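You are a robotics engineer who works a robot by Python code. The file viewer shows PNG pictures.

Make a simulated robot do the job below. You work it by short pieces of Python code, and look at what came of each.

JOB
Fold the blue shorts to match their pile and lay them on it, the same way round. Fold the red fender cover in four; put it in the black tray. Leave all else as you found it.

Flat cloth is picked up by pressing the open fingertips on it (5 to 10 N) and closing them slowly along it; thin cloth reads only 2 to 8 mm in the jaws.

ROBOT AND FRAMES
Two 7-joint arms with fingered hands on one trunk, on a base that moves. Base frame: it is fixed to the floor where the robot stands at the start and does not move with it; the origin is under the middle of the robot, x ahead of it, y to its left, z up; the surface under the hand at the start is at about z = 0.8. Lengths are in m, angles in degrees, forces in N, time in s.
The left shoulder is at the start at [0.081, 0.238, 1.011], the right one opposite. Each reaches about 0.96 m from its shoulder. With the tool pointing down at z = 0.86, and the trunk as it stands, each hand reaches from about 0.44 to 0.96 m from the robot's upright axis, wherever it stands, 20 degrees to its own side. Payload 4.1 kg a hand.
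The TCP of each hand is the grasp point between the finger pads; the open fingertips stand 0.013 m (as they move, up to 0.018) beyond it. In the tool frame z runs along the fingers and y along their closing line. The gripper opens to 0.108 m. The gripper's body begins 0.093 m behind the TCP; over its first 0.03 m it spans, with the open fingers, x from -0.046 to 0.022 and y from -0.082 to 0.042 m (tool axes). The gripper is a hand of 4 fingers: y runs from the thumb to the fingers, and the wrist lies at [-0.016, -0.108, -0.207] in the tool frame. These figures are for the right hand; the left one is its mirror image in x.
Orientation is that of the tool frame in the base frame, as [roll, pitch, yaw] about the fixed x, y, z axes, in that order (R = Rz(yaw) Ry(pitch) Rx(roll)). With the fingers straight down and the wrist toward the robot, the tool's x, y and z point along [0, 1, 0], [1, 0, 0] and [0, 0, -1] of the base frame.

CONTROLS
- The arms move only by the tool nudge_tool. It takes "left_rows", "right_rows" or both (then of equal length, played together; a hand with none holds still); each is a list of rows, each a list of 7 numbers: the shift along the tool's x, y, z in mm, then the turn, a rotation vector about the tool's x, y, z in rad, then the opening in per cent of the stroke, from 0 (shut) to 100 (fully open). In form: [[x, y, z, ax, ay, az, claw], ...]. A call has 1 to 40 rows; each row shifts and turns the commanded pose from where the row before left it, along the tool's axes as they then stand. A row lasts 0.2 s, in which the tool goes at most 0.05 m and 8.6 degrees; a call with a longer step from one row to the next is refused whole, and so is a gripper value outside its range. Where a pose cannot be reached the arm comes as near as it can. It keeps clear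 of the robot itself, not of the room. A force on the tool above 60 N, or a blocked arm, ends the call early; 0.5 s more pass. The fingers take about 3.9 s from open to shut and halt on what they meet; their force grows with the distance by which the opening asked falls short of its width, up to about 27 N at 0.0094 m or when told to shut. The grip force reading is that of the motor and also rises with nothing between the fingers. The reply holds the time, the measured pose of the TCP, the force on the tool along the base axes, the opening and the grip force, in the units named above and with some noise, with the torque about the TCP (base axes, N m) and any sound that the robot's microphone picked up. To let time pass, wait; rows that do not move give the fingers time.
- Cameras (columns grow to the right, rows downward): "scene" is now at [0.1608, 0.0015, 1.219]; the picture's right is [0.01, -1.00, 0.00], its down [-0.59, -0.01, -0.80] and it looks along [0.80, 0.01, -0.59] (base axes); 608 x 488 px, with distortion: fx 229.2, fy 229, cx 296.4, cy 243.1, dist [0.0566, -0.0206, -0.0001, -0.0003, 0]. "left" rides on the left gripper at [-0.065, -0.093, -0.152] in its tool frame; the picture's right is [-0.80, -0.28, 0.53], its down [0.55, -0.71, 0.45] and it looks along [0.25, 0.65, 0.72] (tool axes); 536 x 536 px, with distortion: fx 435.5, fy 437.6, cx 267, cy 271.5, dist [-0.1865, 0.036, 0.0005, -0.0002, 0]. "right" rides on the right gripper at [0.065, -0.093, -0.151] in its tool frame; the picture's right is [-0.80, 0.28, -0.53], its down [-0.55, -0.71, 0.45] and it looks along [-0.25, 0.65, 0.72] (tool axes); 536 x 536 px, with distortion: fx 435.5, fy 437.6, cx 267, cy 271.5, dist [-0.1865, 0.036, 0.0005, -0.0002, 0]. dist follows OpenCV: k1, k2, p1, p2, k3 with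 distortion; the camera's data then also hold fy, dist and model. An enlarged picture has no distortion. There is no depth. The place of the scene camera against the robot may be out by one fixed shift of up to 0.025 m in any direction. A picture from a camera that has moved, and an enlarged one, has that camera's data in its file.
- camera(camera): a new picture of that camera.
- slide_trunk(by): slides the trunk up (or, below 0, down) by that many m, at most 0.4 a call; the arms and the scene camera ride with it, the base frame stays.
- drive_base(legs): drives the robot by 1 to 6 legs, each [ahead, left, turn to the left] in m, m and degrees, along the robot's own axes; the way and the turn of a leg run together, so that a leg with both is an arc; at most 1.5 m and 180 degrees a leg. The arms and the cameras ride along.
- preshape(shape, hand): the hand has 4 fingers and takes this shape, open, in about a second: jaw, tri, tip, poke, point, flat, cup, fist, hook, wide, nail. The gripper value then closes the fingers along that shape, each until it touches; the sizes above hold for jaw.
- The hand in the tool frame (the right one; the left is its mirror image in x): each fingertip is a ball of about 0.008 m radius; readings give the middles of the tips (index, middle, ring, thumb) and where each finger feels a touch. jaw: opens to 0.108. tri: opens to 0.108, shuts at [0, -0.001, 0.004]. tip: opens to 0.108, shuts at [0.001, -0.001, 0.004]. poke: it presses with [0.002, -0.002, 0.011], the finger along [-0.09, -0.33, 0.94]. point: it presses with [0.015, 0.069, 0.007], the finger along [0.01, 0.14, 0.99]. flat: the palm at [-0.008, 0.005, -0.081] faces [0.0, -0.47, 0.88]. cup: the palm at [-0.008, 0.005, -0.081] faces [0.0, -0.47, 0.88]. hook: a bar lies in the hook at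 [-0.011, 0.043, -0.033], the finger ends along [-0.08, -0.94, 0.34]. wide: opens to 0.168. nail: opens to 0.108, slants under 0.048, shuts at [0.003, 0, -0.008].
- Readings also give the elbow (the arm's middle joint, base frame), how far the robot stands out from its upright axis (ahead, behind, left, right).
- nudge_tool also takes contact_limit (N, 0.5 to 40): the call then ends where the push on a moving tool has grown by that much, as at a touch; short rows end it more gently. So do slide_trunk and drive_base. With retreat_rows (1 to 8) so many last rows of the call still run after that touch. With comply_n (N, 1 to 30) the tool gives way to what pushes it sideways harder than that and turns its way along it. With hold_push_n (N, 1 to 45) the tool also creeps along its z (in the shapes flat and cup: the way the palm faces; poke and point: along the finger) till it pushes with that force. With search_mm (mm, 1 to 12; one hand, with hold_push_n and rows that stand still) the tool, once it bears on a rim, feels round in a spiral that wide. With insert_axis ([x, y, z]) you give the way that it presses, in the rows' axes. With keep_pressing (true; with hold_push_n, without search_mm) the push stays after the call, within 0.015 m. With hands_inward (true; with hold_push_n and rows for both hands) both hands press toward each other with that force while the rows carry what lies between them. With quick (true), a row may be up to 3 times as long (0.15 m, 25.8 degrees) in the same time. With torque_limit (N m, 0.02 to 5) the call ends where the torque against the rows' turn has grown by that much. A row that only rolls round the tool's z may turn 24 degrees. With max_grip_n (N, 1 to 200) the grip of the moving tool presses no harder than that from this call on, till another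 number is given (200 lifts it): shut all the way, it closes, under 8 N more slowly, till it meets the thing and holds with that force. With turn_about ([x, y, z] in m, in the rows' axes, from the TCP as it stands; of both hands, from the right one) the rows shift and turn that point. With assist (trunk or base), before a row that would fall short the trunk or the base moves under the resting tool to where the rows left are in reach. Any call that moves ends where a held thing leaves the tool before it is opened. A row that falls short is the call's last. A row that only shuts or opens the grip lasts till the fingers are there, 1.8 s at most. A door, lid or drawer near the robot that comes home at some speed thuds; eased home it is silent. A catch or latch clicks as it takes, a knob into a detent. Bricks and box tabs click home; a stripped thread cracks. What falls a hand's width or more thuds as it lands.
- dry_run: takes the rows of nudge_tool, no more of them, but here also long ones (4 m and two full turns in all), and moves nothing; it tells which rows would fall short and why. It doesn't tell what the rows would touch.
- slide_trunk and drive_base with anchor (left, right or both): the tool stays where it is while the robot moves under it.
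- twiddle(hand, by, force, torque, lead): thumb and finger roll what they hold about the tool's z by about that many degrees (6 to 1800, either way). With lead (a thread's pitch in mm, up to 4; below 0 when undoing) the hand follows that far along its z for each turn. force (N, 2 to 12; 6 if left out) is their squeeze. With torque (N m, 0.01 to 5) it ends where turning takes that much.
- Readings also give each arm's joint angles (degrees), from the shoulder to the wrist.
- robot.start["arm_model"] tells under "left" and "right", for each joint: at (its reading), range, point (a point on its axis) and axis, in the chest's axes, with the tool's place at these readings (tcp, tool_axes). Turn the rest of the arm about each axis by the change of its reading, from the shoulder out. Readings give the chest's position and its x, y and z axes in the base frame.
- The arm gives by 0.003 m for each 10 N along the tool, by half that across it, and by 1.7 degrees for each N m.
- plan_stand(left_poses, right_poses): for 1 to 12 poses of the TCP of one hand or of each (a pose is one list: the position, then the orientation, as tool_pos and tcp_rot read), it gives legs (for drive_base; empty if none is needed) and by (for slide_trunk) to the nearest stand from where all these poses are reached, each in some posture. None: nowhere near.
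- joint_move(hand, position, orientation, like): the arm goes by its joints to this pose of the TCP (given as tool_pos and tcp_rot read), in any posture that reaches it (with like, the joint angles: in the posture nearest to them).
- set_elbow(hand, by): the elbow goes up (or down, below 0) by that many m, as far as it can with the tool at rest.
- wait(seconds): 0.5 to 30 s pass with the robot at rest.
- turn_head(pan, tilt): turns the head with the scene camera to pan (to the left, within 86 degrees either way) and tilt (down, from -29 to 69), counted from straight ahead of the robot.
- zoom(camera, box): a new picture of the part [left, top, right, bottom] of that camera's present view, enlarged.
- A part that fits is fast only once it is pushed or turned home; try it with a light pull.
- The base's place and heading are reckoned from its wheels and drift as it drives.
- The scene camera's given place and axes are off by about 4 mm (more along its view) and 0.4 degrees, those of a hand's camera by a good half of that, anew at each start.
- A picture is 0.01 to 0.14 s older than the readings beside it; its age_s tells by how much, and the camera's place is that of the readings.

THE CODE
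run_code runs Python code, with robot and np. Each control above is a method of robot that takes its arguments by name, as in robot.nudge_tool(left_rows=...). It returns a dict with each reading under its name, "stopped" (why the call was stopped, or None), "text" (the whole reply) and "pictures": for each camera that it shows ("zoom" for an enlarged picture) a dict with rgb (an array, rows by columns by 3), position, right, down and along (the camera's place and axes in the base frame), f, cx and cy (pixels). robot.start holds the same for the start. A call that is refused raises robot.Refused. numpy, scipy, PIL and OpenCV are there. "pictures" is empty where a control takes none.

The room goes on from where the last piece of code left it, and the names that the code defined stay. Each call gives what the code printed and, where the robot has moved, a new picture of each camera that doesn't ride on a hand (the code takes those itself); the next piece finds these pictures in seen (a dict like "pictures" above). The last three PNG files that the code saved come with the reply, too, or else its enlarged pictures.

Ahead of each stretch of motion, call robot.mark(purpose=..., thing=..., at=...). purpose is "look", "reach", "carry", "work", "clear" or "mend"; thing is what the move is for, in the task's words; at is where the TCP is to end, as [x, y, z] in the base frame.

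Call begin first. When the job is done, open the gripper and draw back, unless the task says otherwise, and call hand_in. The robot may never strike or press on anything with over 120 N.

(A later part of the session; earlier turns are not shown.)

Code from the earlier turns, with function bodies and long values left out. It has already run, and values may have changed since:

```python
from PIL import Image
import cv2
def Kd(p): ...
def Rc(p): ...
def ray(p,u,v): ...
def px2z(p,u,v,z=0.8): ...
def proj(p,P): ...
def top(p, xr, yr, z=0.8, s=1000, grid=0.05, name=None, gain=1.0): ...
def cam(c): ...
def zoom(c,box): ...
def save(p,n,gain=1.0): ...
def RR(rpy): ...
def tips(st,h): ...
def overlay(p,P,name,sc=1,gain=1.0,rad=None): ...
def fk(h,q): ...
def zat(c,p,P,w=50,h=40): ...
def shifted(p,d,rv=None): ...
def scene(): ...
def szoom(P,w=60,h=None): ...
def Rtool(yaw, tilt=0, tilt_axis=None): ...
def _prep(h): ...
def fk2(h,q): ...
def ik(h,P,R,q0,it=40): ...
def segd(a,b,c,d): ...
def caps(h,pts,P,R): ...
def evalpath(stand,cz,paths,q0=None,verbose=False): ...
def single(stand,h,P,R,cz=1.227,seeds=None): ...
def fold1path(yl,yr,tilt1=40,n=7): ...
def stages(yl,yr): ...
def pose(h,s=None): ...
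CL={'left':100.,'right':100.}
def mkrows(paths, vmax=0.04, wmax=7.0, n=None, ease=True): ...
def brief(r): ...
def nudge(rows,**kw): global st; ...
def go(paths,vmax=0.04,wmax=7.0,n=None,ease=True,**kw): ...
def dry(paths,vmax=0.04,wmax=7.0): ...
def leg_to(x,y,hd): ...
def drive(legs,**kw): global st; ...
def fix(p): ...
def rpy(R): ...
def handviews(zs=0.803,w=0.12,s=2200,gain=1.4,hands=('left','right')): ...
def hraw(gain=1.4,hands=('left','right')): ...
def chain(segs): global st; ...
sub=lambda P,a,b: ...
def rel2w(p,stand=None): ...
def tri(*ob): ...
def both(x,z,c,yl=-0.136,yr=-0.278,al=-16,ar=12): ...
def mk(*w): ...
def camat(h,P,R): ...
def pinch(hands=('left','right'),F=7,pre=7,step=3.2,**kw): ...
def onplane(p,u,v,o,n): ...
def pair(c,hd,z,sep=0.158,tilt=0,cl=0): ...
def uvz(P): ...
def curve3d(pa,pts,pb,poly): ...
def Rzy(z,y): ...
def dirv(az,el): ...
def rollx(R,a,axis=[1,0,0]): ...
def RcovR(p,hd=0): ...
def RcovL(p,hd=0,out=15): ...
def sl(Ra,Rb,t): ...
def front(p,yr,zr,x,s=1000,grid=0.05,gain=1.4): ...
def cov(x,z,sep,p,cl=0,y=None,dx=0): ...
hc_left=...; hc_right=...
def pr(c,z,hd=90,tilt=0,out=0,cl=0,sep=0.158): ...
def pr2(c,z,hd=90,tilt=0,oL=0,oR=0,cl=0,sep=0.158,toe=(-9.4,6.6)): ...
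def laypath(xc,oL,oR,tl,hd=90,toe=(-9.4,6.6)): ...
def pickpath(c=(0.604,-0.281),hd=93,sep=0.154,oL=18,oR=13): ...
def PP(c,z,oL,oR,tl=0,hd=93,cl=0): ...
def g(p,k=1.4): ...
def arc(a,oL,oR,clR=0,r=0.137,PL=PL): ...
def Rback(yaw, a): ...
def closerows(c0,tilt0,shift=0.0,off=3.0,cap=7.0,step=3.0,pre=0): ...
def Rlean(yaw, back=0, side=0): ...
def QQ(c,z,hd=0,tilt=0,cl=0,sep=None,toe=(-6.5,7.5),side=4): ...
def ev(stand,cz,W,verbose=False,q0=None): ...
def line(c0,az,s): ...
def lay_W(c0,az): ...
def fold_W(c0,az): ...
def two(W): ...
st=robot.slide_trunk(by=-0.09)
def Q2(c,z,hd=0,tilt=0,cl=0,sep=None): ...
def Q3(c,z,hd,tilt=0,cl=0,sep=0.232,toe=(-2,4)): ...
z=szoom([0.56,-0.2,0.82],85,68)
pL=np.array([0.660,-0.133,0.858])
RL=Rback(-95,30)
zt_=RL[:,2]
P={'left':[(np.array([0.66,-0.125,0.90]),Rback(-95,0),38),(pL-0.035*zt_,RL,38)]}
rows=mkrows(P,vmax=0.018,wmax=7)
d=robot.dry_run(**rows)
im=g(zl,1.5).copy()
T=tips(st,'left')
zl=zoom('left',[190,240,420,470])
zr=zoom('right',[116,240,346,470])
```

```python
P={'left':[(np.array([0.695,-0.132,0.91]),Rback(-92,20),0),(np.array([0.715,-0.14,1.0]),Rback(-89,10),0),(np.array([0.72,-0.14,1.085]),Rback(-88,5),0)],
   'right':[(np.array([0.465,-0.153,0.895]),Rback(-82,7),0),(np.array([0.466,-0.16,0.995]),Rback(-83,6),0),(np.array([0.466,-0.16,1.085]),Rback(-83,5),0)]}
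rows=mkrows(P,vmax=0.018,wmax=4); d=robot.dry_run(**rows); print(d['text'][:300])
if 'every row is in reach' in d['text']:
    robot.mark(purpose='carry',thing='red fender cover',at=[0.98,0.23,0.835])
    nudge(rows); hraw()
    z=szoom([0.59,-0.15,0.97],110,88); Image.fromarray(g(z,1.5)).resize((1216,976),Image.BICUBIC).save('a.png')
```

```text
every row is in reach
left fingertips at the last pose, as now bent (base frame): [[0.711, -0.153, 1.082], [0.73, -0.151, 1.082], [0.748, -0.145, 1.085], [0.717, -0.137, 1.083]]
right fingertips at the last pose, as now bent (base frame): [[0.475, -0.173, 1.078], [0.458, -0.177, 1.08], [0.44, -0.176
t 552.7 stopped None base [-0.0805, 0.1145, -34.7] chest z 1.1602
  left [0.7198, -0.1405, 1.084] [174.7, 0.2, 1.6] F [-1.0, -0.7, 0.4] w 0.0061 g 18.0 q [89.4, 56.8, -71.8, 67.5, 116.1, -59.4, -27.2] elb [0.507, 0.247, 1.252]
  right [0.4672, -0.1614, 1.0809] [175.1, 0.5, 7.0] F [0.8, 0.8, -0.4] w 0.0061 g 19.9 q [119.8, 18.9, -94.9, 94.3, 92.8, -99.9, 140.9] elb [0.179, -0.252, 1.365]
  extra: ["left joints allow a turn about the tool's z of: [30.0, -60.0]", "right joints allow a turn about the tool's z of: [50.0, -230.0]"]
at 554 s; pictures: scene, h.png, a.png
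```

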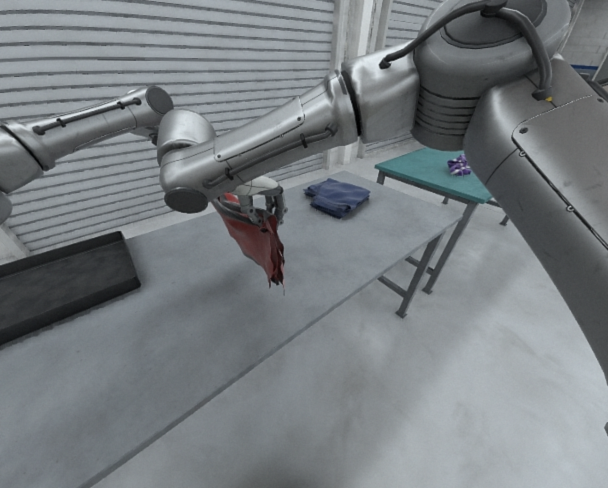

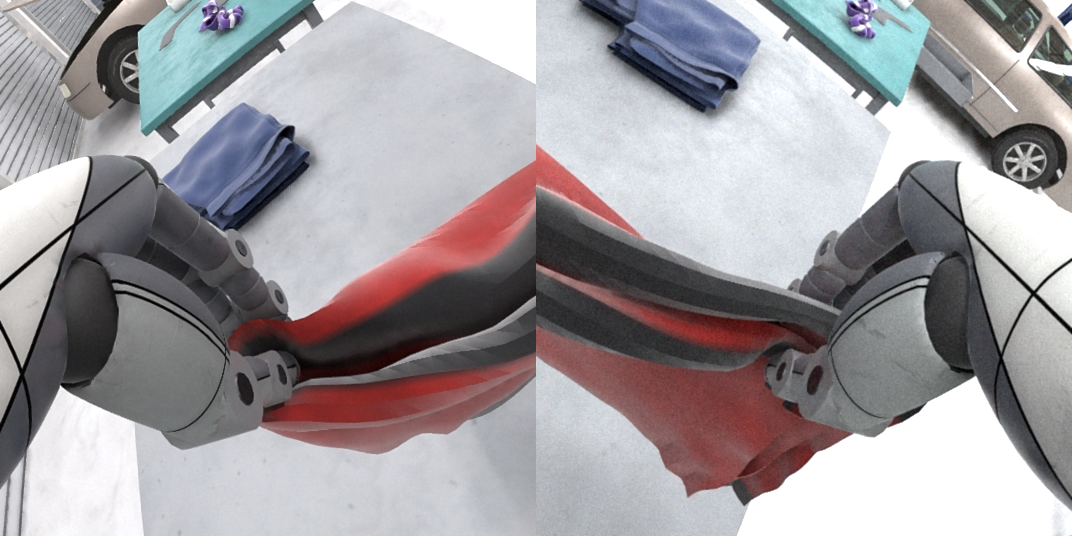

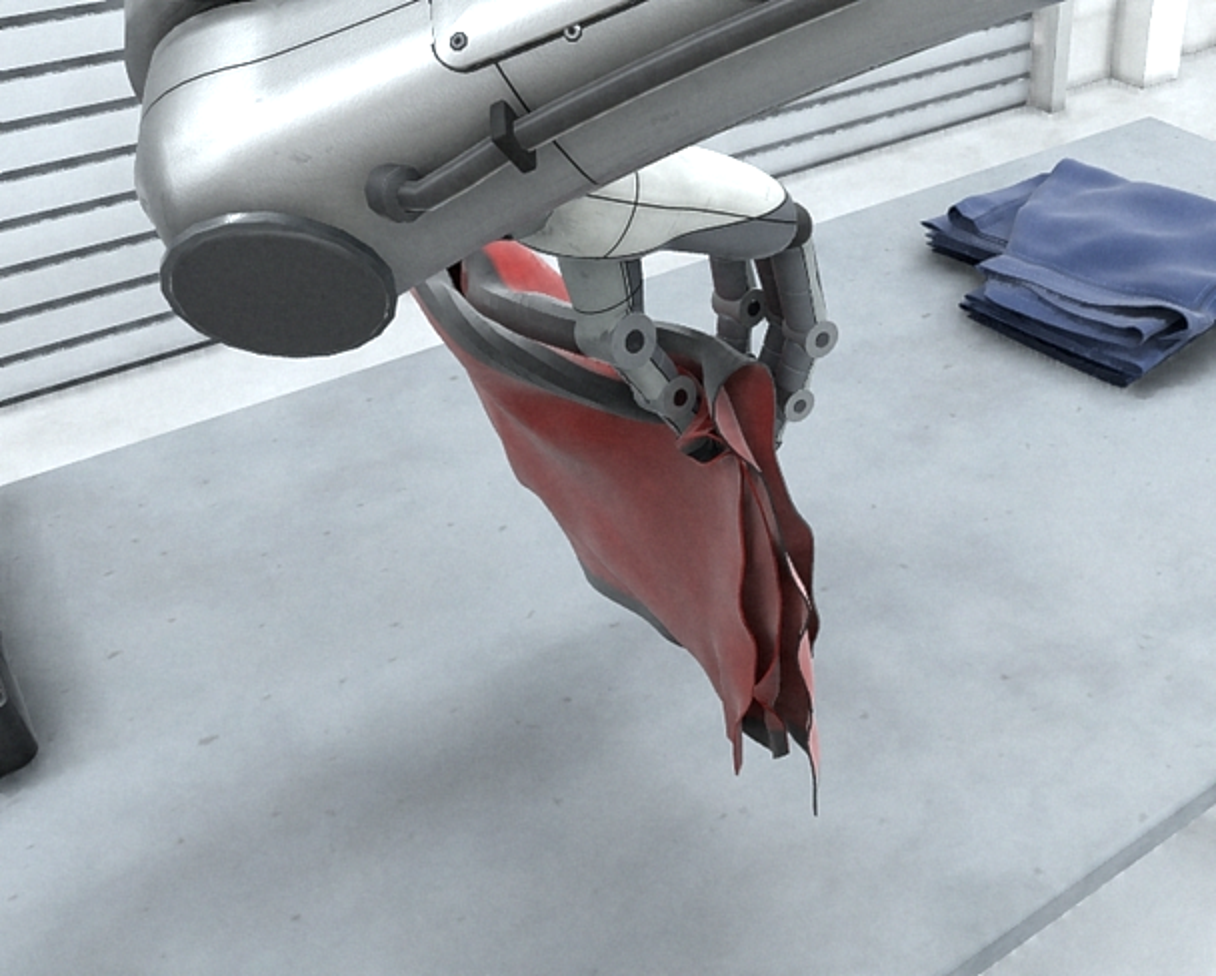

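```python
SEP3=0.254
def Q3(c,z,hd,tilt=0,cl=0,sep=None,toe=(-3,3)): return pr2(c,z,hd,tilt,0,0,cl=cl,sep=sep or SEP3,toe=toe)
h0=st['robot x, y, heading'][2]
c1=np.array(rel2w([0.62,0.0,1.0]))[:2]; c0=np.array([0.5935,-0.151]); print(c1)
W=[Q3((c0+c1)/2+[0.01,-0.005],1.105,(-85+h0)/2,4),Q3(c1,1.115,h0+1,3)]
rows=mkrows(two(W),vmax=0.025,wmax=5); d=robot.dry_run(**rows); print(d['text'][:300])
if 'every row is in reach' in d['text']:
    nudge(rows)
    drive([leg_to(0.125,0.35,1)])
    hraw()
    z=szoom([0.85,0.36,0.9],130,104); Image.fromarray(g(z,1.7)).resize((1216,976),Image.BICUBIC).save('a.png')
```

```text
[ 0.42922931 -0.2384533 ]
every row is in reach
left fingertips at the last pose, as now bent (base frame): [[0.503, -0.147, 1.111], [0.514, -0.132, 1.111], [0.521, -0.114, 1.115], [0.496, -0.133, 1.114]]
right fingertips at the last pose, as now bent (base frame): [[0.372, -0.345, 1.111], [0.363, -0.359, 1.111], [0.35, -0.3
t 557.8 stopped None base [-0.0805, 0.1145, -34.7] chest z 1.1611
  left [0.4993, -0.1326, 1.114] [177.1, -0.2, 53.4] F [0.2, -0.1, 0.3] w 0.0058 g 17.8 q [108.3, 65.3, -91.9, 127.4, 68.3, -70.6, 90.1] elb [0.474, 0.288, 1.349]
  right [0.3582, -0.3436, 1.1145] [176.9, -0.1, 59.2] F [-1.1, 0.2, 0.1] w 0.0051 g 20.2 q [111.2, 65.8, -96.2, 126.5, 68.5, -65.6, 88.1] elb [-0.055, -0.457, 1.36]
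  extra: ["left joints allow a turn about the tool's z of: [230.0, -140.0]", "right joints allow a turn about the tool's z of: [140.0, -230.0]"]
t 560.6 stopped None base [0.1215, 0.3487, 0.2] chest z 1.1611
  left [0.7421, 0.4795, 1.1143] [177.1, -0.2, 88.7] F [-0.9, -0.8, 0.1] w 0.0054 g 17.9 q [108.3, 65.3, -91.9, 127.3, 68.3, -70.6, 90.0] elb [0.478, 0.808, 1.349]
  right [0.749, 0.2256, 1.1145] [176.9, -0.1, 94.5] F [-0.2, 0.5, 0.2] w 0.0054 g 20.1 q [111.2, 65.8, -96.2, 126.5, 68.5, -65.6, 88.1] elb [0.478, -0.105, 1.36]
at 562 s; pictures: scene, h.png, a.png
```

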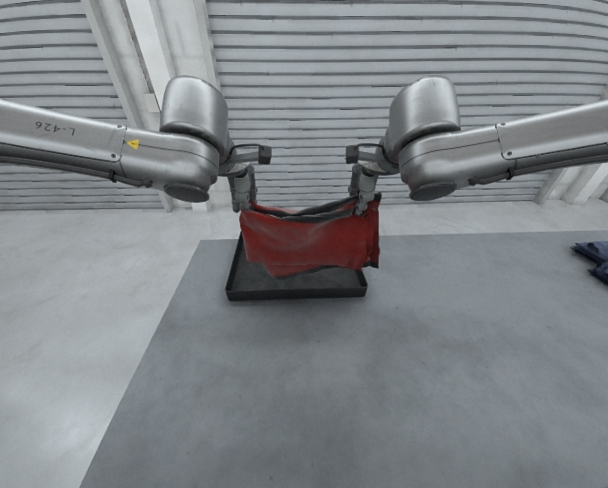

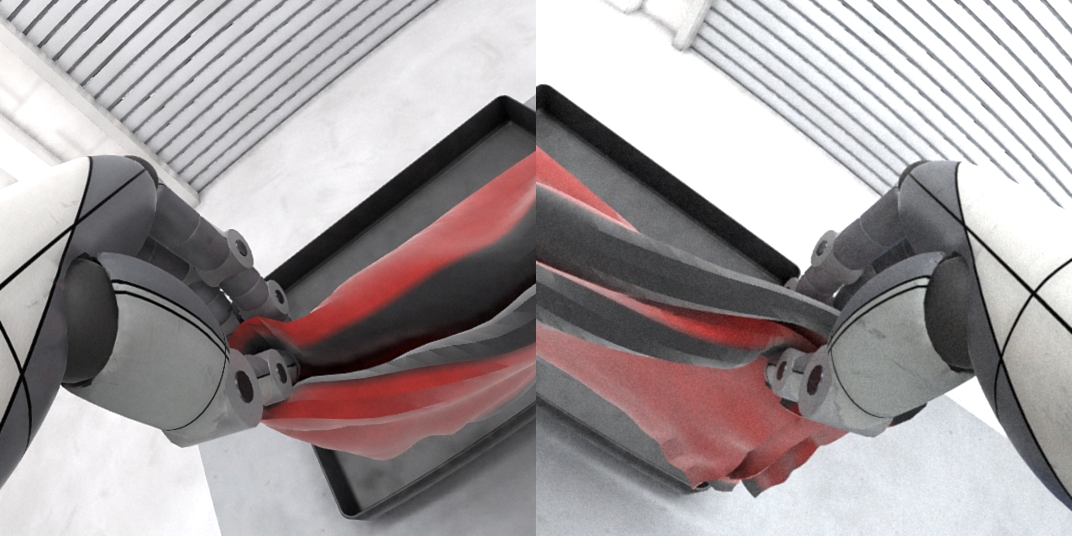

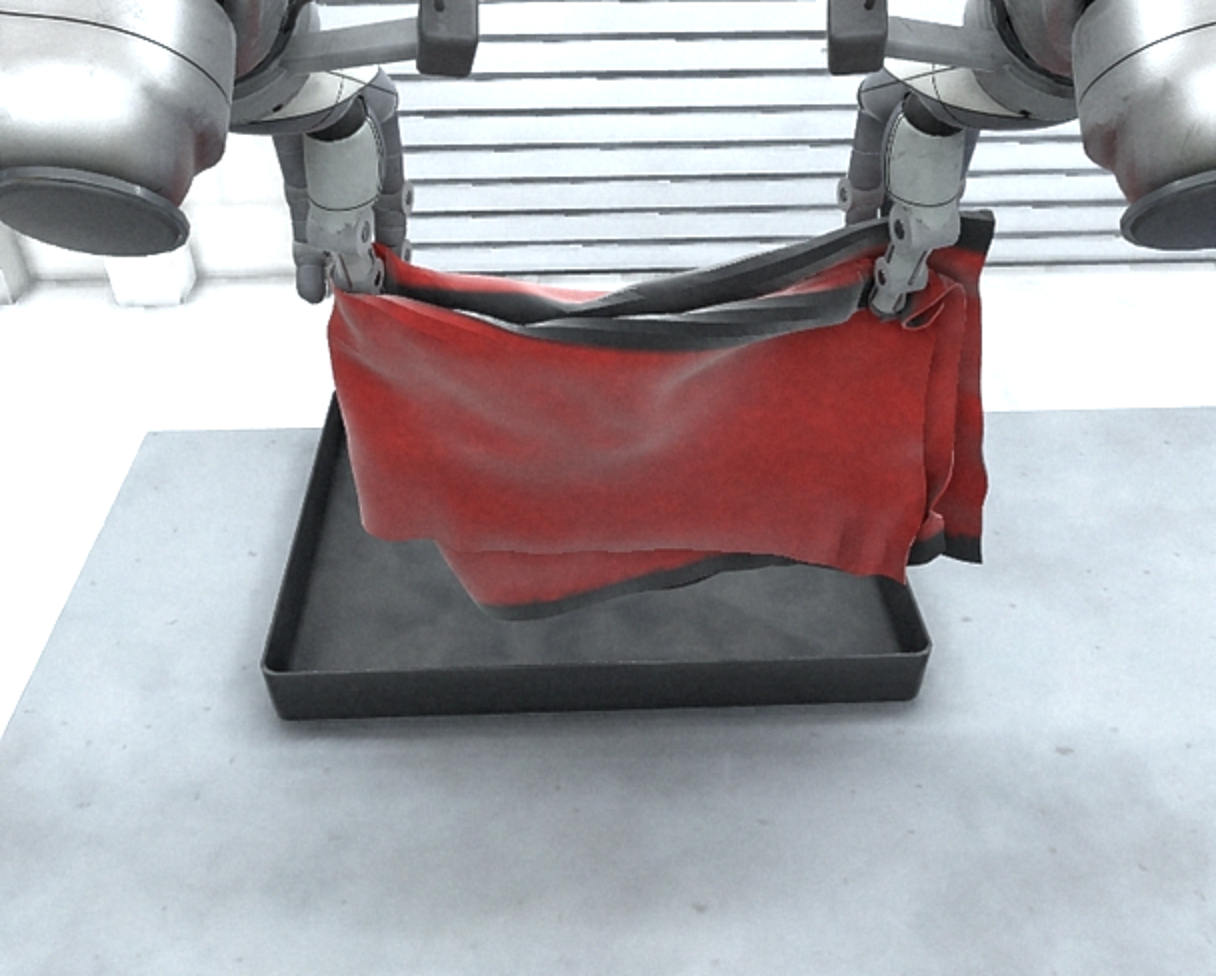

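```python
print('rim near-left',px2z(z,262/2,668/2,0.858).round(3),'near-right',px2z(z,930/2,650/2,0.858).round(3),'bottom',px2z(z,280/2,720/2,0.8).round(3),px2z(z,918/2,700/2,0.8).round(3))
print(tri((z,265/2,670/2),(hc_left,343,514)))
print('far-right rim',px2z(hc_left,502,96,0.858).round(3),px2z(hc_right,798-536,268,0.858).round(3),'far-left',px2z(hc_right,541-536,85,0.858).round(3))
def onx(p,u,v,x):
    r=ray(p,u,v); o=np.array(p['position']); return (o+r*(x-o[0])/r[0]).round(3)
for nm,(u,v) in dict(topR=(993,212),botR=(982,562),C=(905,582),ridgeTop=(330,330),ridgeHem=(368,535),ridgeBand=(490,612),mid=(650,350)).items(): print(nm,onx(z,u/2,v/2,0.75))
print('A',tri((z,982/2,562/2),(hc_right,815-536,452)),'C',tri((z,905/2,582/2),(hc_right,697-536,490)))
```

```text
rim near-left [0.725 0.578 0.858] near-right [0.742 0.16  0.858] bottom [0.731 0.579 0.8  ] [0.75  0.156 0.8  ]
(array([0.7333, 0.5807, 0.8465]), [0.0, 0.2])
far-right rim [1.057 0.172 0.858] [1.058 0.177 0.858] far-left [1.034 0.588 0.858]
topR [0.75  0.183 1.154]
botR [0.75  0.14  0.928]
C [0.75  0.183 0.911]
ridgeTop [0.75  0.505 1.089]
ridgeHem [0.75  0.505 0.948]
ridgeBand [0.75  0.437 0.883]
mid [0.75  0.342 1.077]
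A (array([0.8493, 0.0775, 0.842 ]), [13.3, 16.5]) C (array([0.7302, 0.189 , 0.9305]), [1.4, 2.1])
at 562 s; pictures: none, as the robot has not moved
```

```python
SEP3=0.264
W=[Q3((0.715,0.378),1.075,2,2),Q3((0.708,0.386),1.025,2,2),Q3((0.78,0.389),1.005,2,2),Q3((0.87,0.392),0.955,2,2),Q3((0.93,0.394),0.905,2,2)]
rows=mkrows(two(W),vmax=0.016); d=robot.dry_run(**rows); print(len(rows['left_rows']),d['text'][:300])
if 'every row is in reach' in d['text']:
    robot.mark(purpose='carry',thing='red fender cover',at=[0.99,0.264,0.835])
    nudge(rows); hraw()
    z=szoom([0.87,0.38,0.85],90,72); Image.fromarray(g(z,1.7)).resize((1216,976),Image.BICUBIC).save('a.png')
```

```text
29 every row is in reach
left fingertips at the last pose, as now bent (base frame): [[0.937, 0.517, 0.902], [0.936, 0.536, 0.903], [0.932, 0.554, 0.906], [0.923, 0.524, 0.904]]
right fingertips at the last pose, as now bent (base frame): [[0.945, 0.272, 0.9], [0.947, 0.253, 0.901], [0.944, 0.235, 0.90
t 569.4 stopped None base [0.1215, 0.3487, 0.2] chest z 1.1611
  left [0.9253, 0.5263, 0.9047] [178.1, -0.1, 89.1] F [-1.3, -2.4, -0.7] w 0.0029 g 18.0 q [86.9, 48.4, -99.7, 88.5, 54.4, -47.6, 78.5] elb [0.557, 0.756, 1.208]
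  right [0.9336, 0.2643, 0.9048] [178.1, 0.0, 95.1] F [-0.9, 2.1, -0.2] w 0.0054 g 20.2 q [91.0, 39.3, -103.1, 83.7, 57.2, -46.3, 80.2] elb [0.586, 0.008, 1.215]
  extra: ["left joints allow a turn about the tool's z of: [30.0, -100.0]", "right joints allow a turn about the tool's z of: [80.0, -30.0]"]
at 569 s; pictures: scene, h.png, a.png
```

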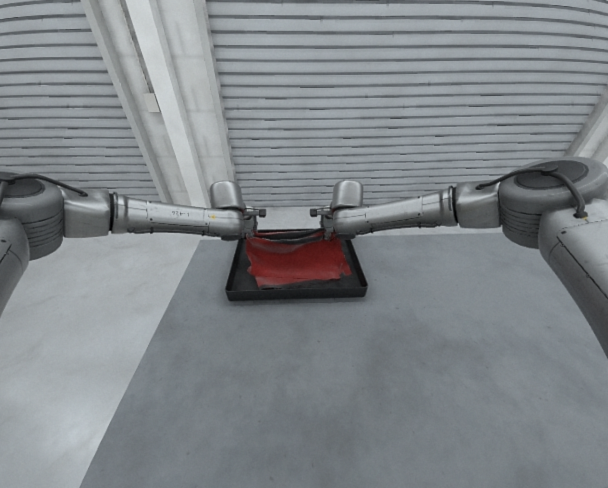

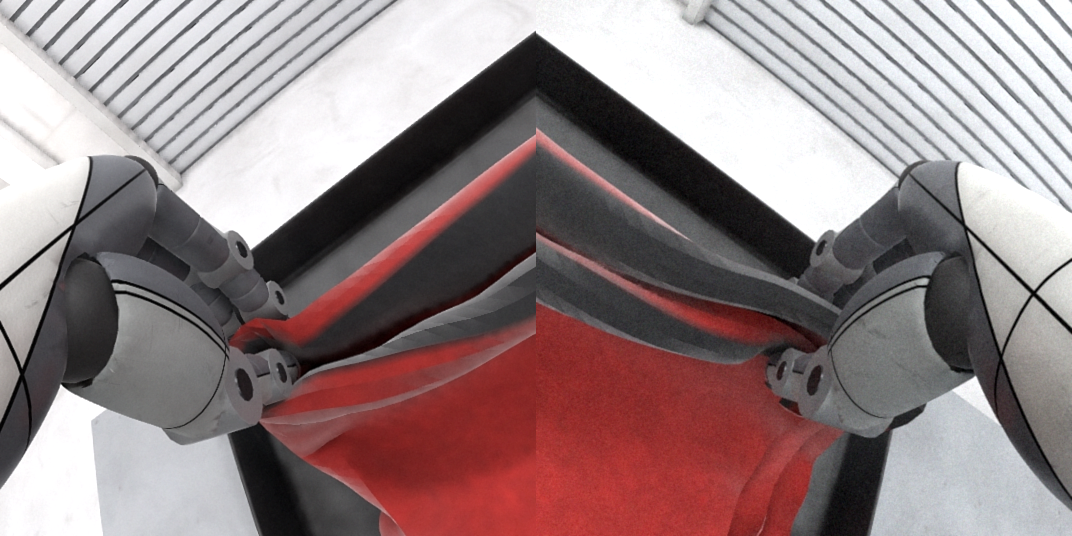

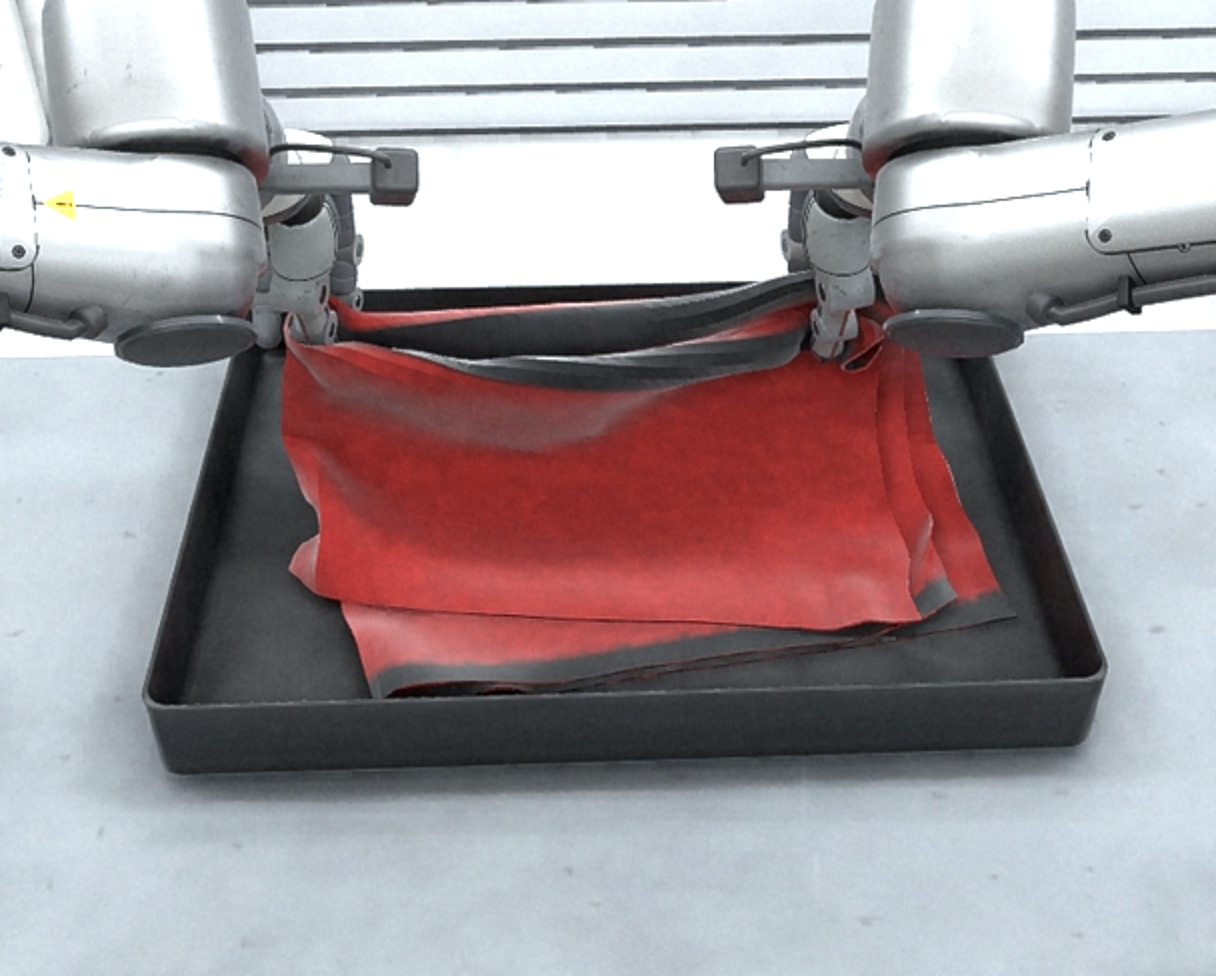

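```python
SEP3=0.259
segs=[(two([Q3((0.957,0.394),0.866,2,1),Q3((0.975,0.395),0.829,2,0)]),dict(n=7)),
      (two([Q3((0.976,0.395),0.828,2,0,cl=28)]),dict(n=8,ease=False)),
      (two([Q3((0.987,0.395),0.845,2,3,cl=28),Q3((0.995,0.395),0.885,2,6,cl=28),Q3((0.96,0.395),0.96,2,6,cl=28,sep=0.32,toe=(-7,7)),Q3((0.87,0.39),1.0,2,3,cl=28,sep=0.44,toe=(-12,12))]),dict(vmax=0.025))]
rows=chain(segs); d=robot.dry_run(**rows); print(len(rows['left_rows']),d['text'][:300])
if 'every row is in reach' in d['text']:
    a={k:v[:7] for k,v in rows.items()}; b={k:v[7:] for k,v in rows.items()}
    nudge(a)
    robot.mark(purpose='clear',thing='red fender cover',at=[0.878,0.17,1.0])
    nudge(b); hraw()
    z=szoom([0.88,0.38,0.84],85,68); Image.fromarray(g(z,1.7)).resize((1216,976),Image.BICUBIC).save('a.png')
    top(z,(0.68,1.12),(0.1,0.66),z=0.82,s=1600,grid=0.05,name='b.png',gain=1.6)
```

```text
29 every row is in reach
left fingertips at the last pose, as now bent (base frame): [[0.872, 0.599, 0.996], [0.873, 0.618, 0.997], [0.872, 0.637, 1.001], [0.859, 0.608, 1.0]]
right fingertips at the last pose, as now bent (base frame): [[0.887, 0.18, 0.996], [0.891, 0.161, 0.997], [0.892, 0.143, 1.0],
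t 571.3 stopped None base [0.1215, 0.3486, 0.2] chest z 1.1603
  left [0.9705, 0.5245, 0.8298] [180.0, 0.2, 88.9] F [0.3, -1.1, 2.8] w 0.0032 g 17.8 q [82.1, 37.7, -101.5, 68.9, 60.7, -39.7, 69.7] elb [0.579, 0.703, 1.154]
  right [0.9803, 0.2641, 0.83] [-180.0, 0.3, 95.1] F [-1.9, 1.5, 2.5] w 0.0054 g 20.2 q [84.6, 28.4, -103.3, 62.2, 64.4, -39.8, 68.2] elb [0.598, 0.063, 1.151]
  extra: ["left joints allow a turn about the tool's z of: [20.0, -60.0]", "right joints allow a turn about the tool's z of: [50.0, -20.0]"]
t 577.4 stopped None base [0.1215, 0.3487, 0.2] chest z 1.1611
  left [0.8623, 0.6103, 1.0006] [176.8, -0.7, 79.9] F [-0.2, 0.9, -0.1] w 0.0288 g 0.1 q [93.3, 68.5, -99.2, 105.8, 62.2, -44.1, 63.3] elb [0.477, 0.848, 1.275]
  right [0.8775, 0.1687, 1.0006] [176.8, 0.6, 104.0] F [-1.3, -0.7, 0.5] w 0.0301 g 0.0 q [97.8, 60.5, -103.1, 103.2, 62.5, -42.8, 67.3] elb [0.518, -0.1, 1.287]
  extra: ["left joints allow a turn about the tool's z of: [120.0, -160.0]", "right joints allow a turn about the tool's z of: [150.0, -20.0]"]
at 577 s; pictures: scene, h.png, a.png, b.png
```

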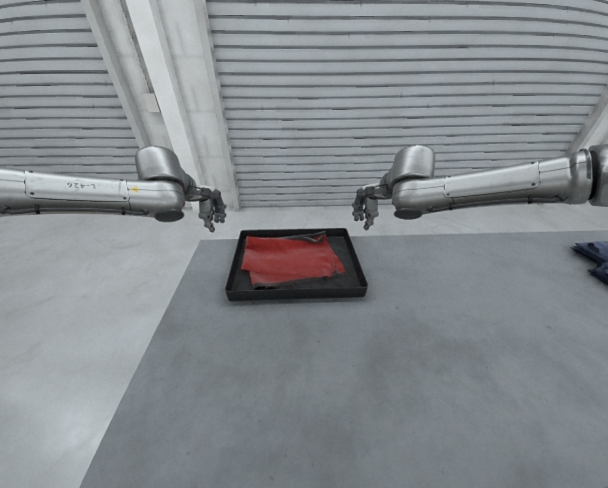

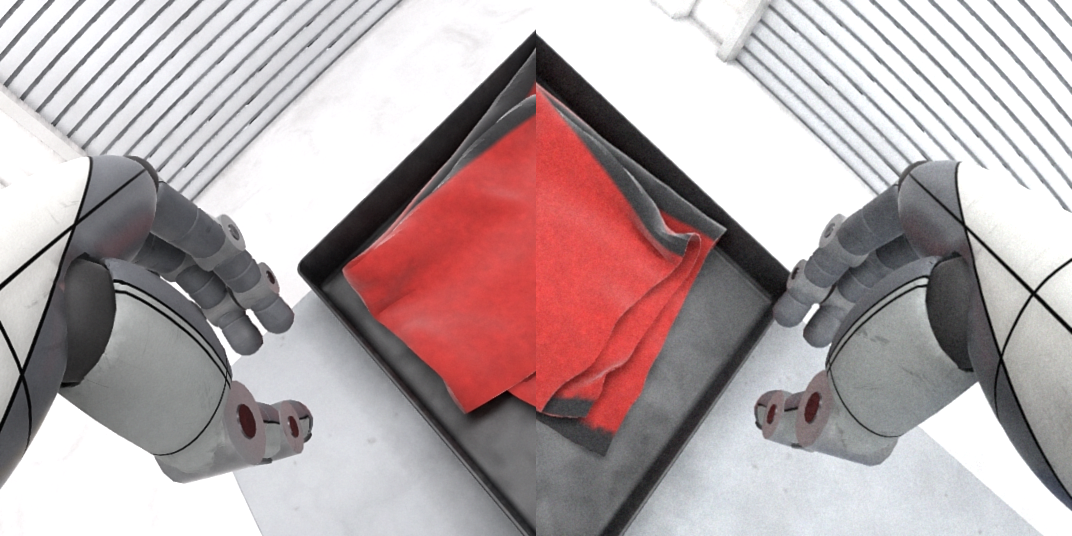

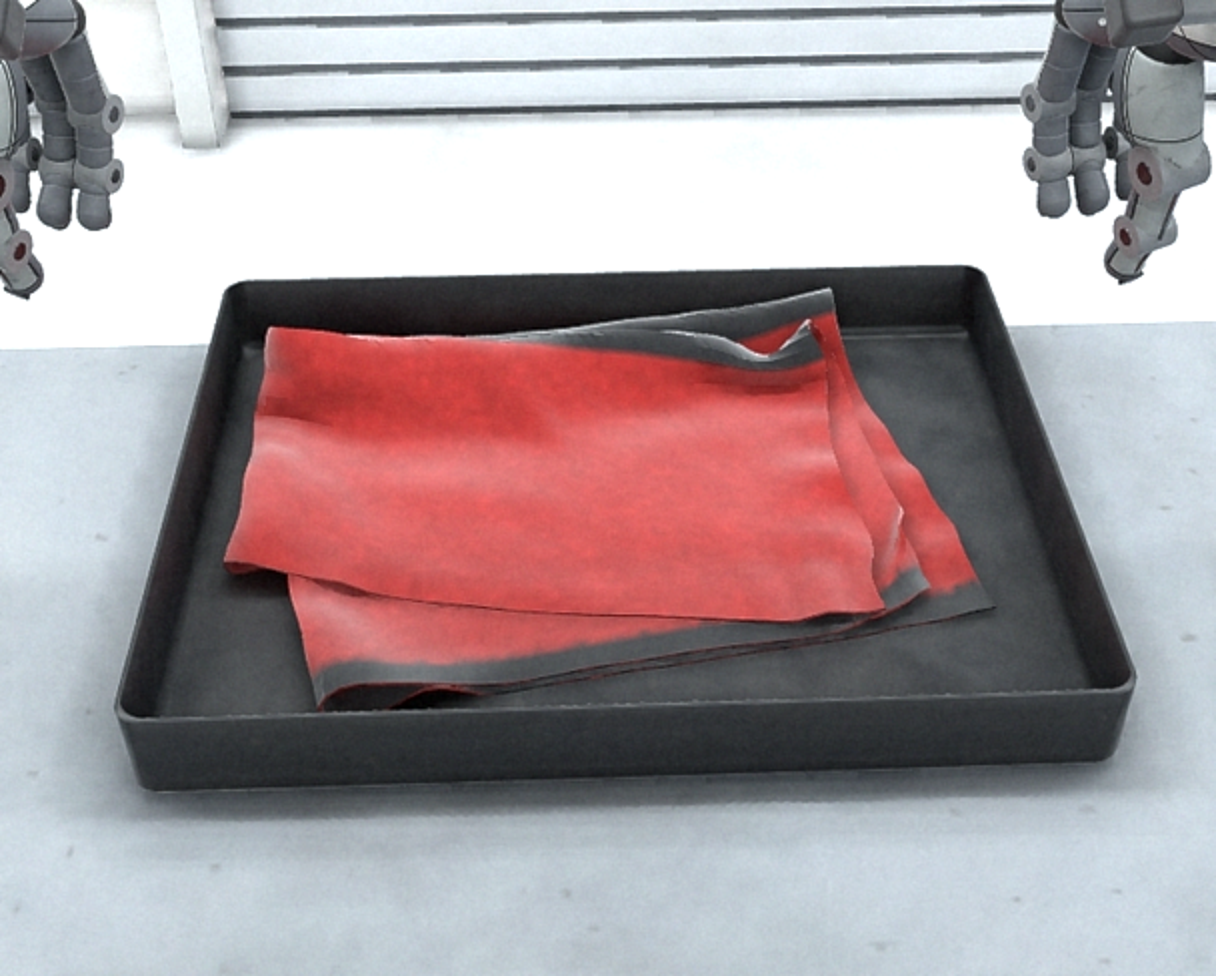

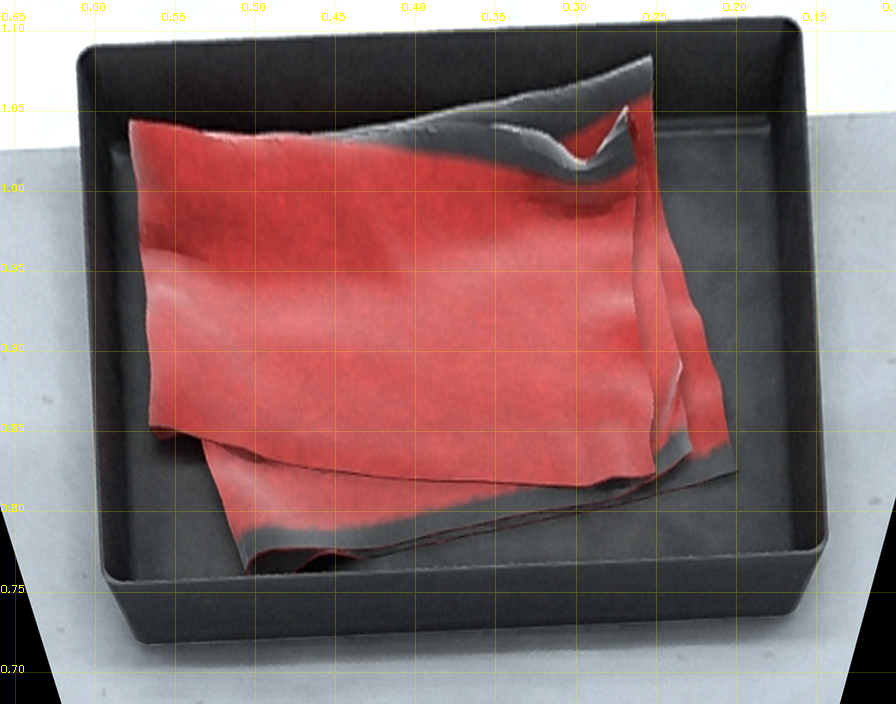

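```python
print('far-left corner',tri((z,268/2,327/2),(hc_left,343,270)))
print('far-right lower',tri((z,831/2,288/2),(hc_right,727-536,229)))
print('far-right upper',tri((z,810/2,320/2),(hc_right,699-536,233)))
print('A',tri((z,995/2,606/2),(hc_right,607-536,456)))
print('hem ridge',tri((z,224/2,563/2),(hc_left,466,414)))
print('dent',tri((z,256/2,412/2),(hc_left,372,314)))
zl=zoom('left',[280,120,536,440]); zr=zoom('right',[0,160,300,480])
Image.fromarray(np.hstack([g(zl,1.5),g(zr,1.5)])).save('a.png')
```

```text
far-left corner (array([0.9948, 0.564 , 0.8566]), [1.5, 1.8])
far-right lower (array([1.0624, 0.2556, 0.8351]), [0.7, 0.9])
far-right upper (array([1.0354, 0.2698, 0.8321]), [0.9, 1.2])
A (array([0.846 , 0.1916, 0.7973]), [0.3, 0.3])
hem ridge (array([0.8475, 0.564 , 0.8231]), [0.3, 0.3])
dent (array([0.9659, 0.5703, 0.8206]), [1.2, 1.4])
at 577 s; pictures: a.png
```

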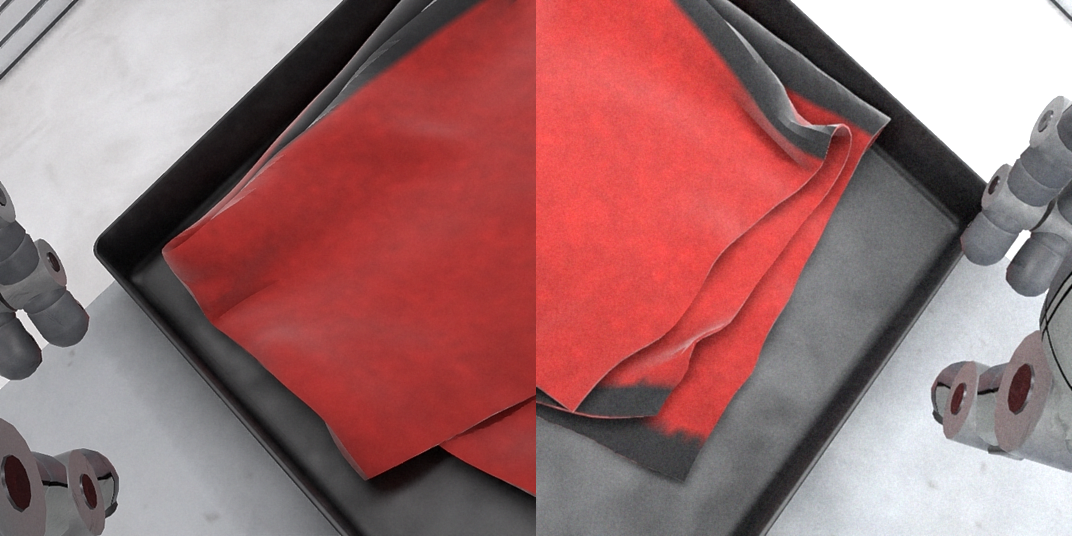

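```python
RLp=Rback(0,14); RRp=Rback(4,14)
P={'left':[(np.array([0.93,0.55,0.92]),Rback(-3,10),8),(np.array([0.962,0.536,0.868]),RLp,4),(np.array([0.985,0.536,0.836]),RLp,4)],
   'right':[(np.array([0.95,0.255,0.92]),Rback(7,10),8),(np.array([0.985,0.285,0.866]),RRp,4),(np.array([1.003,0.286,0.836]),RRp,4)]}
rows=mkrows(P,vmax=0.018); d=robot.dry_run(**rows); print(d['text'][:500])
if 'every row is in reach' in d['text']:
    robot.mark(purpose='work',thing='red fender cover',at=[0.989,0.536,0.82])
    nudge(rows)
    nudge({'left_rows':[[0,0,0,0,0,0,4]]*9,'right_rows':[[0,0,0,0,0,0,4]]*9},hold_push_n=5)
    hraw()
    z=szoom([0.9,0.38,0.84],85,68); Image.fromarray(g(z,1.7)).resize((1216,976),Image.BICUBIC).save('a.png')
```

```text
every row is in reach
left fingertips at the last pose, as now bent (base frame): [[1.008, 0.527, 0.838], [1.008, 0.546, 0.837], [1.008, 0.564, 0.842], [0.962, 0.537, 0.827]]
right fingertips at the last pose, as now bent (base frame): [[1.026, 0.296, 0.837], [1.027, 0.278, 0.837], [1.028, 0.26, 0.84], [0.981, 0.283, 0.826]]
t 581.5 stopped None base [0.1215, 0.3487, 0.2] chest z 1.1604
  left [0.9844, 0.5363, 0.8354] [165.9, -0.1, 90.1] F [-0.2, -0.2, 0.5] w 0.0064 g 0.1 q [74.9, 41.4, -96.7, 73.2, 29.2, -39.1, 90.0] elb [0.562, 0.738, 1.12]
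  right [1.0037, 0.2855, 0.835] [166.1, 0.1, 94.0] F [-0.6, -0.1, 1.2] w 0.0038 g 0.0 q [80.0, 27.9, -101.6, 62.7, 35.4, -38.0, 90.0] elb [0.594, 0.058, 1.12]
  extra: ["left joints allow a turn about the tool's z of: [70.0, -80.0]", "right joints allow a turn about the tool's z of: [60.0, -40.0]"]
t 583.6 stopped None base [0.1215, 0.3487, 0.2] chest z 1.1604
  left [0.9874, 0.5361, 0.827] [165.9, -0.1, 90.1] F [0.2, 0.5, 1.2] w 0.0064 g 0.0 q [74.2, 40.4, -96.5, 71.4, 28.9, -38.3, 89.8] elb [0.563, 0.734, 1.113]
  right [1.0057, 0.2856, 0.8288] [166.1, 0.1, 94.0] F [-0.9, -0.5, 1.3] w 0.0038 g 0.1 q [79.4, 27.2, -101.5, 61.2, 35.2, -37.4, 89.8] elb [0.594, 0.061, 1.115]
  extra: ['left_mean force: [-0.58, 0.74, 1.23]', 'right_mean force: [-0.5, -0.38, 1.77]', "left joints allow a turn about the tool's z of: [70.0, -80.0]", "right joints allow a turn about the tool's z of: [50.0, -40.0]"]
at 584 s; pictures: scene, h.png, a.png
```

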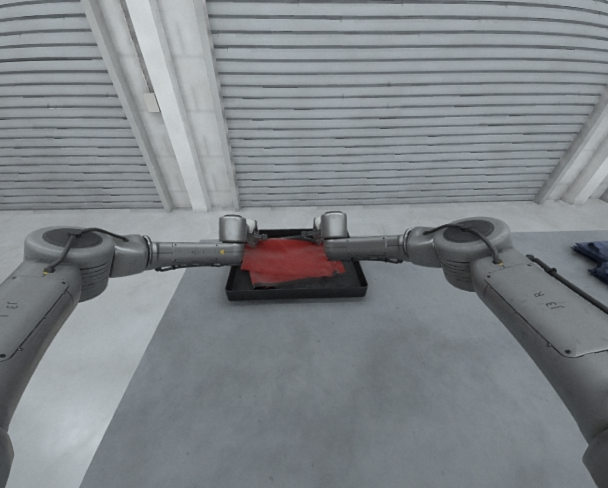

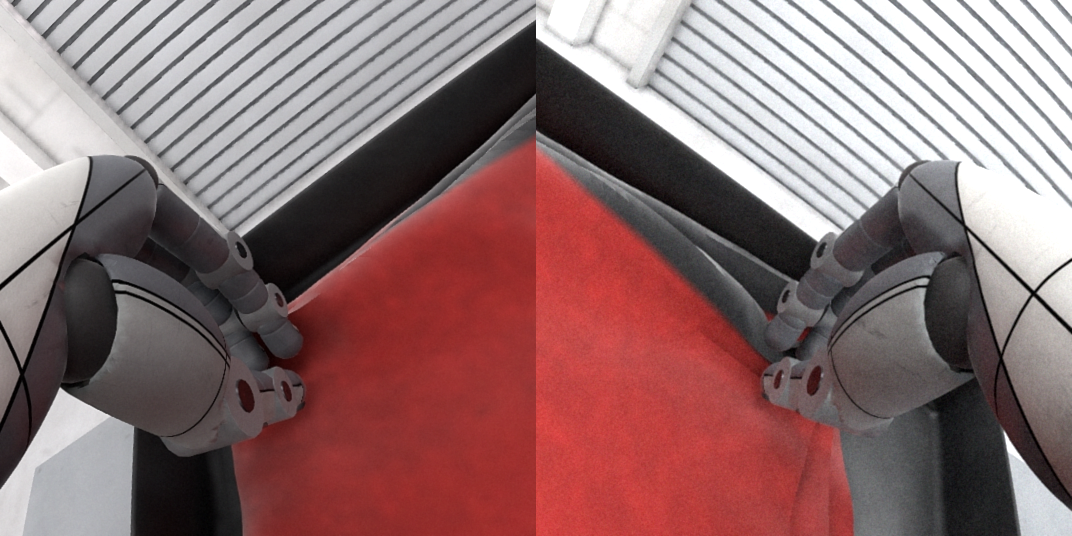

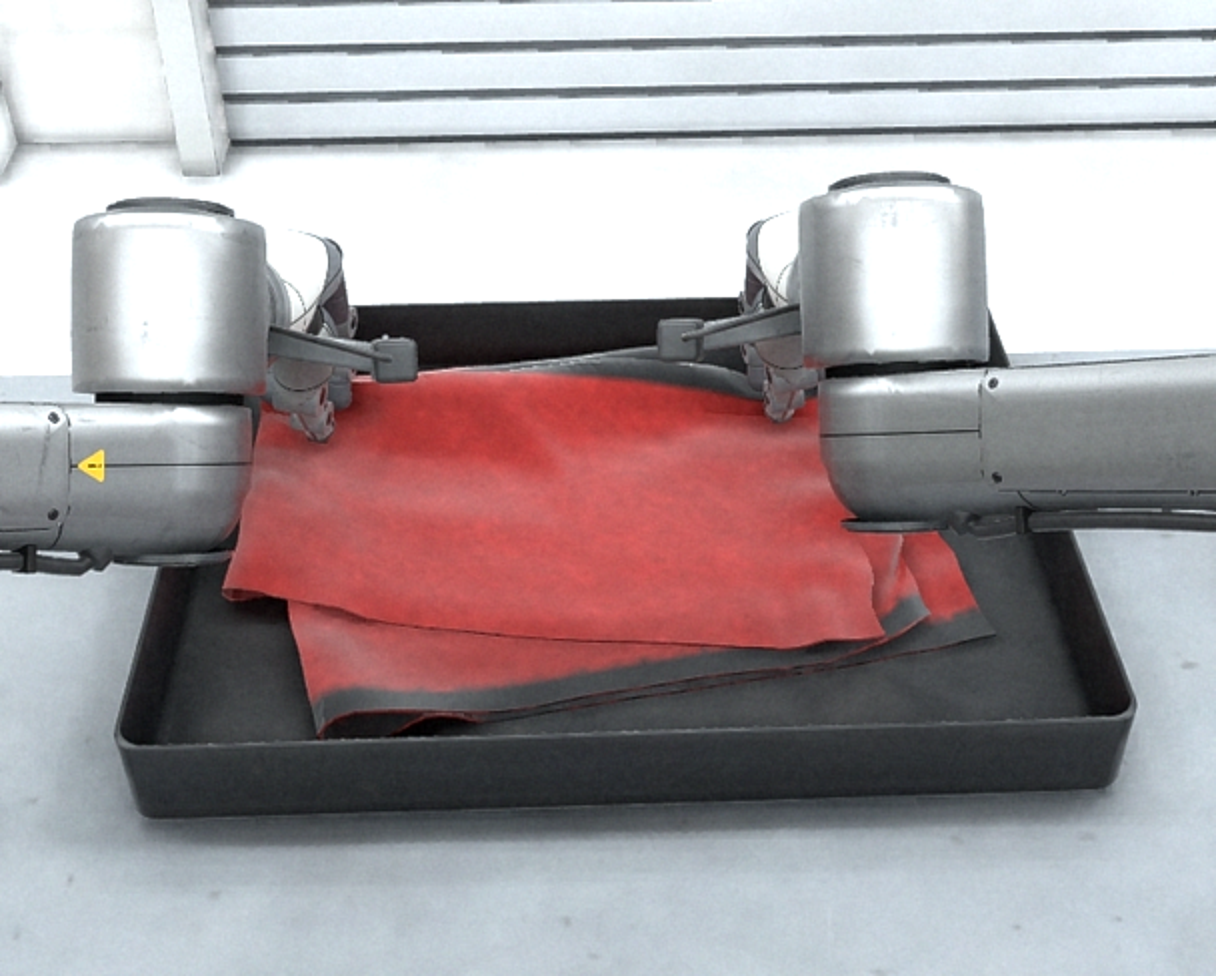

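```python
print(pose('left')); print(pose('right')); print(CL)
print(st['text'] if 'text' in st else st)
```

```text
(array([0.9874, 0.5361, 0.827 ]), array([[-0.00174533,  0.96987128,  0.24361169],
       [ 0.99999695,  0.00126756,  0.00211793],
       [ 0.00174533,  0.24361464, -0.96987054]]))
(array([1.0057, 0.2856, 0.8288]), array([[-0.06975637,  0.96832262,  0.23976104],
       [ 0.99756253,  0.06813201,  0.01506737],
       [-0.00174533,  0.24022768, -0.970715  ]]))
{'left': 4, 'right': 4}
t: 583.6
left_tool_pos: [0.9874, 0.5361, 0.827]
left_tcp_rot: [165.9, -0.1, 90.1]
left_force: [0.2, 0.5, 1.2]
left_mean force: [-0.58, 0.74, 1.23]
left_ft_torque: [-0.07, 0.24, 0.0]
left_grip_width: 0.0064
left_gripper_force: 0.0
left_shape: jaw
left_fingertips: [[-0.0084, 0.0102, 0.0041], [0.0093, 0.0095, 0.0034], [0.0277, 0.0115, 0.0006], [-0.0009, -0.0113, 0.0029]]
left_joint angles: [74.2, 40.4, -96.5, 71.4, 28.9, -38.3, 89.8]
left_elbow: [0.563, 0.734, 1.113]
right_tool_pos: [1.0057, 0.2856, 0.8288]
right_tcp_rot: [166.1, 0.1, 94.0]
right_force: [-0.9, -0.5, 1.3]
right_mean force: [-0.5, -0.38, 1.77]
right_ft_torque: [0.05, 0.1, 0.13]
right_grip_width: 0.0038
right_gripper_force: 0.1
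right_shape: jaw
right_fingertips: [[0.0093, 0.0101, 0.0043], [-0.0097, 0.0103, 0.0044], [-0.0269, 0.0105, 0.0006], [0.0008, -0.0112, 0.0022]]
right_joint angles: [79.4, 27.2, -101.5, 61.2, 35.2, -37.4, 89.8]
right_elbow: [0.594, 0.061, 1.115]
left joints allow a turn about the tool's z of: [70.0, -80.0]
right joints allow a turn about the tool's z of: [50.0, -40.0]
trunk travel left (down, up): [-0.667, 0.273]
robot x, y, heading: [0.1215, 0.3487, 0.2]
stands out: [0.93, 0.29, 0.47, 0.38]
chest position: [0.1285, 0.349, 1.1604]
chest axes: [[1.0, 0.0071, -0.0028], [-0.0071, 1.0, -0.0003], [0.0028, 0.0003, 1.0]]
head pan, tilt: [-0.1, 38.0]
at 584 s; pictures: none, as the robot has not moved
```

```python
p=scene(); save(p,'s.png')
z=szoom([0.89,0.375,0.83],150); save(z,'z.png')
hraw()
```

```text
at 584 s; pictures: s.png, z.png, h.png
```

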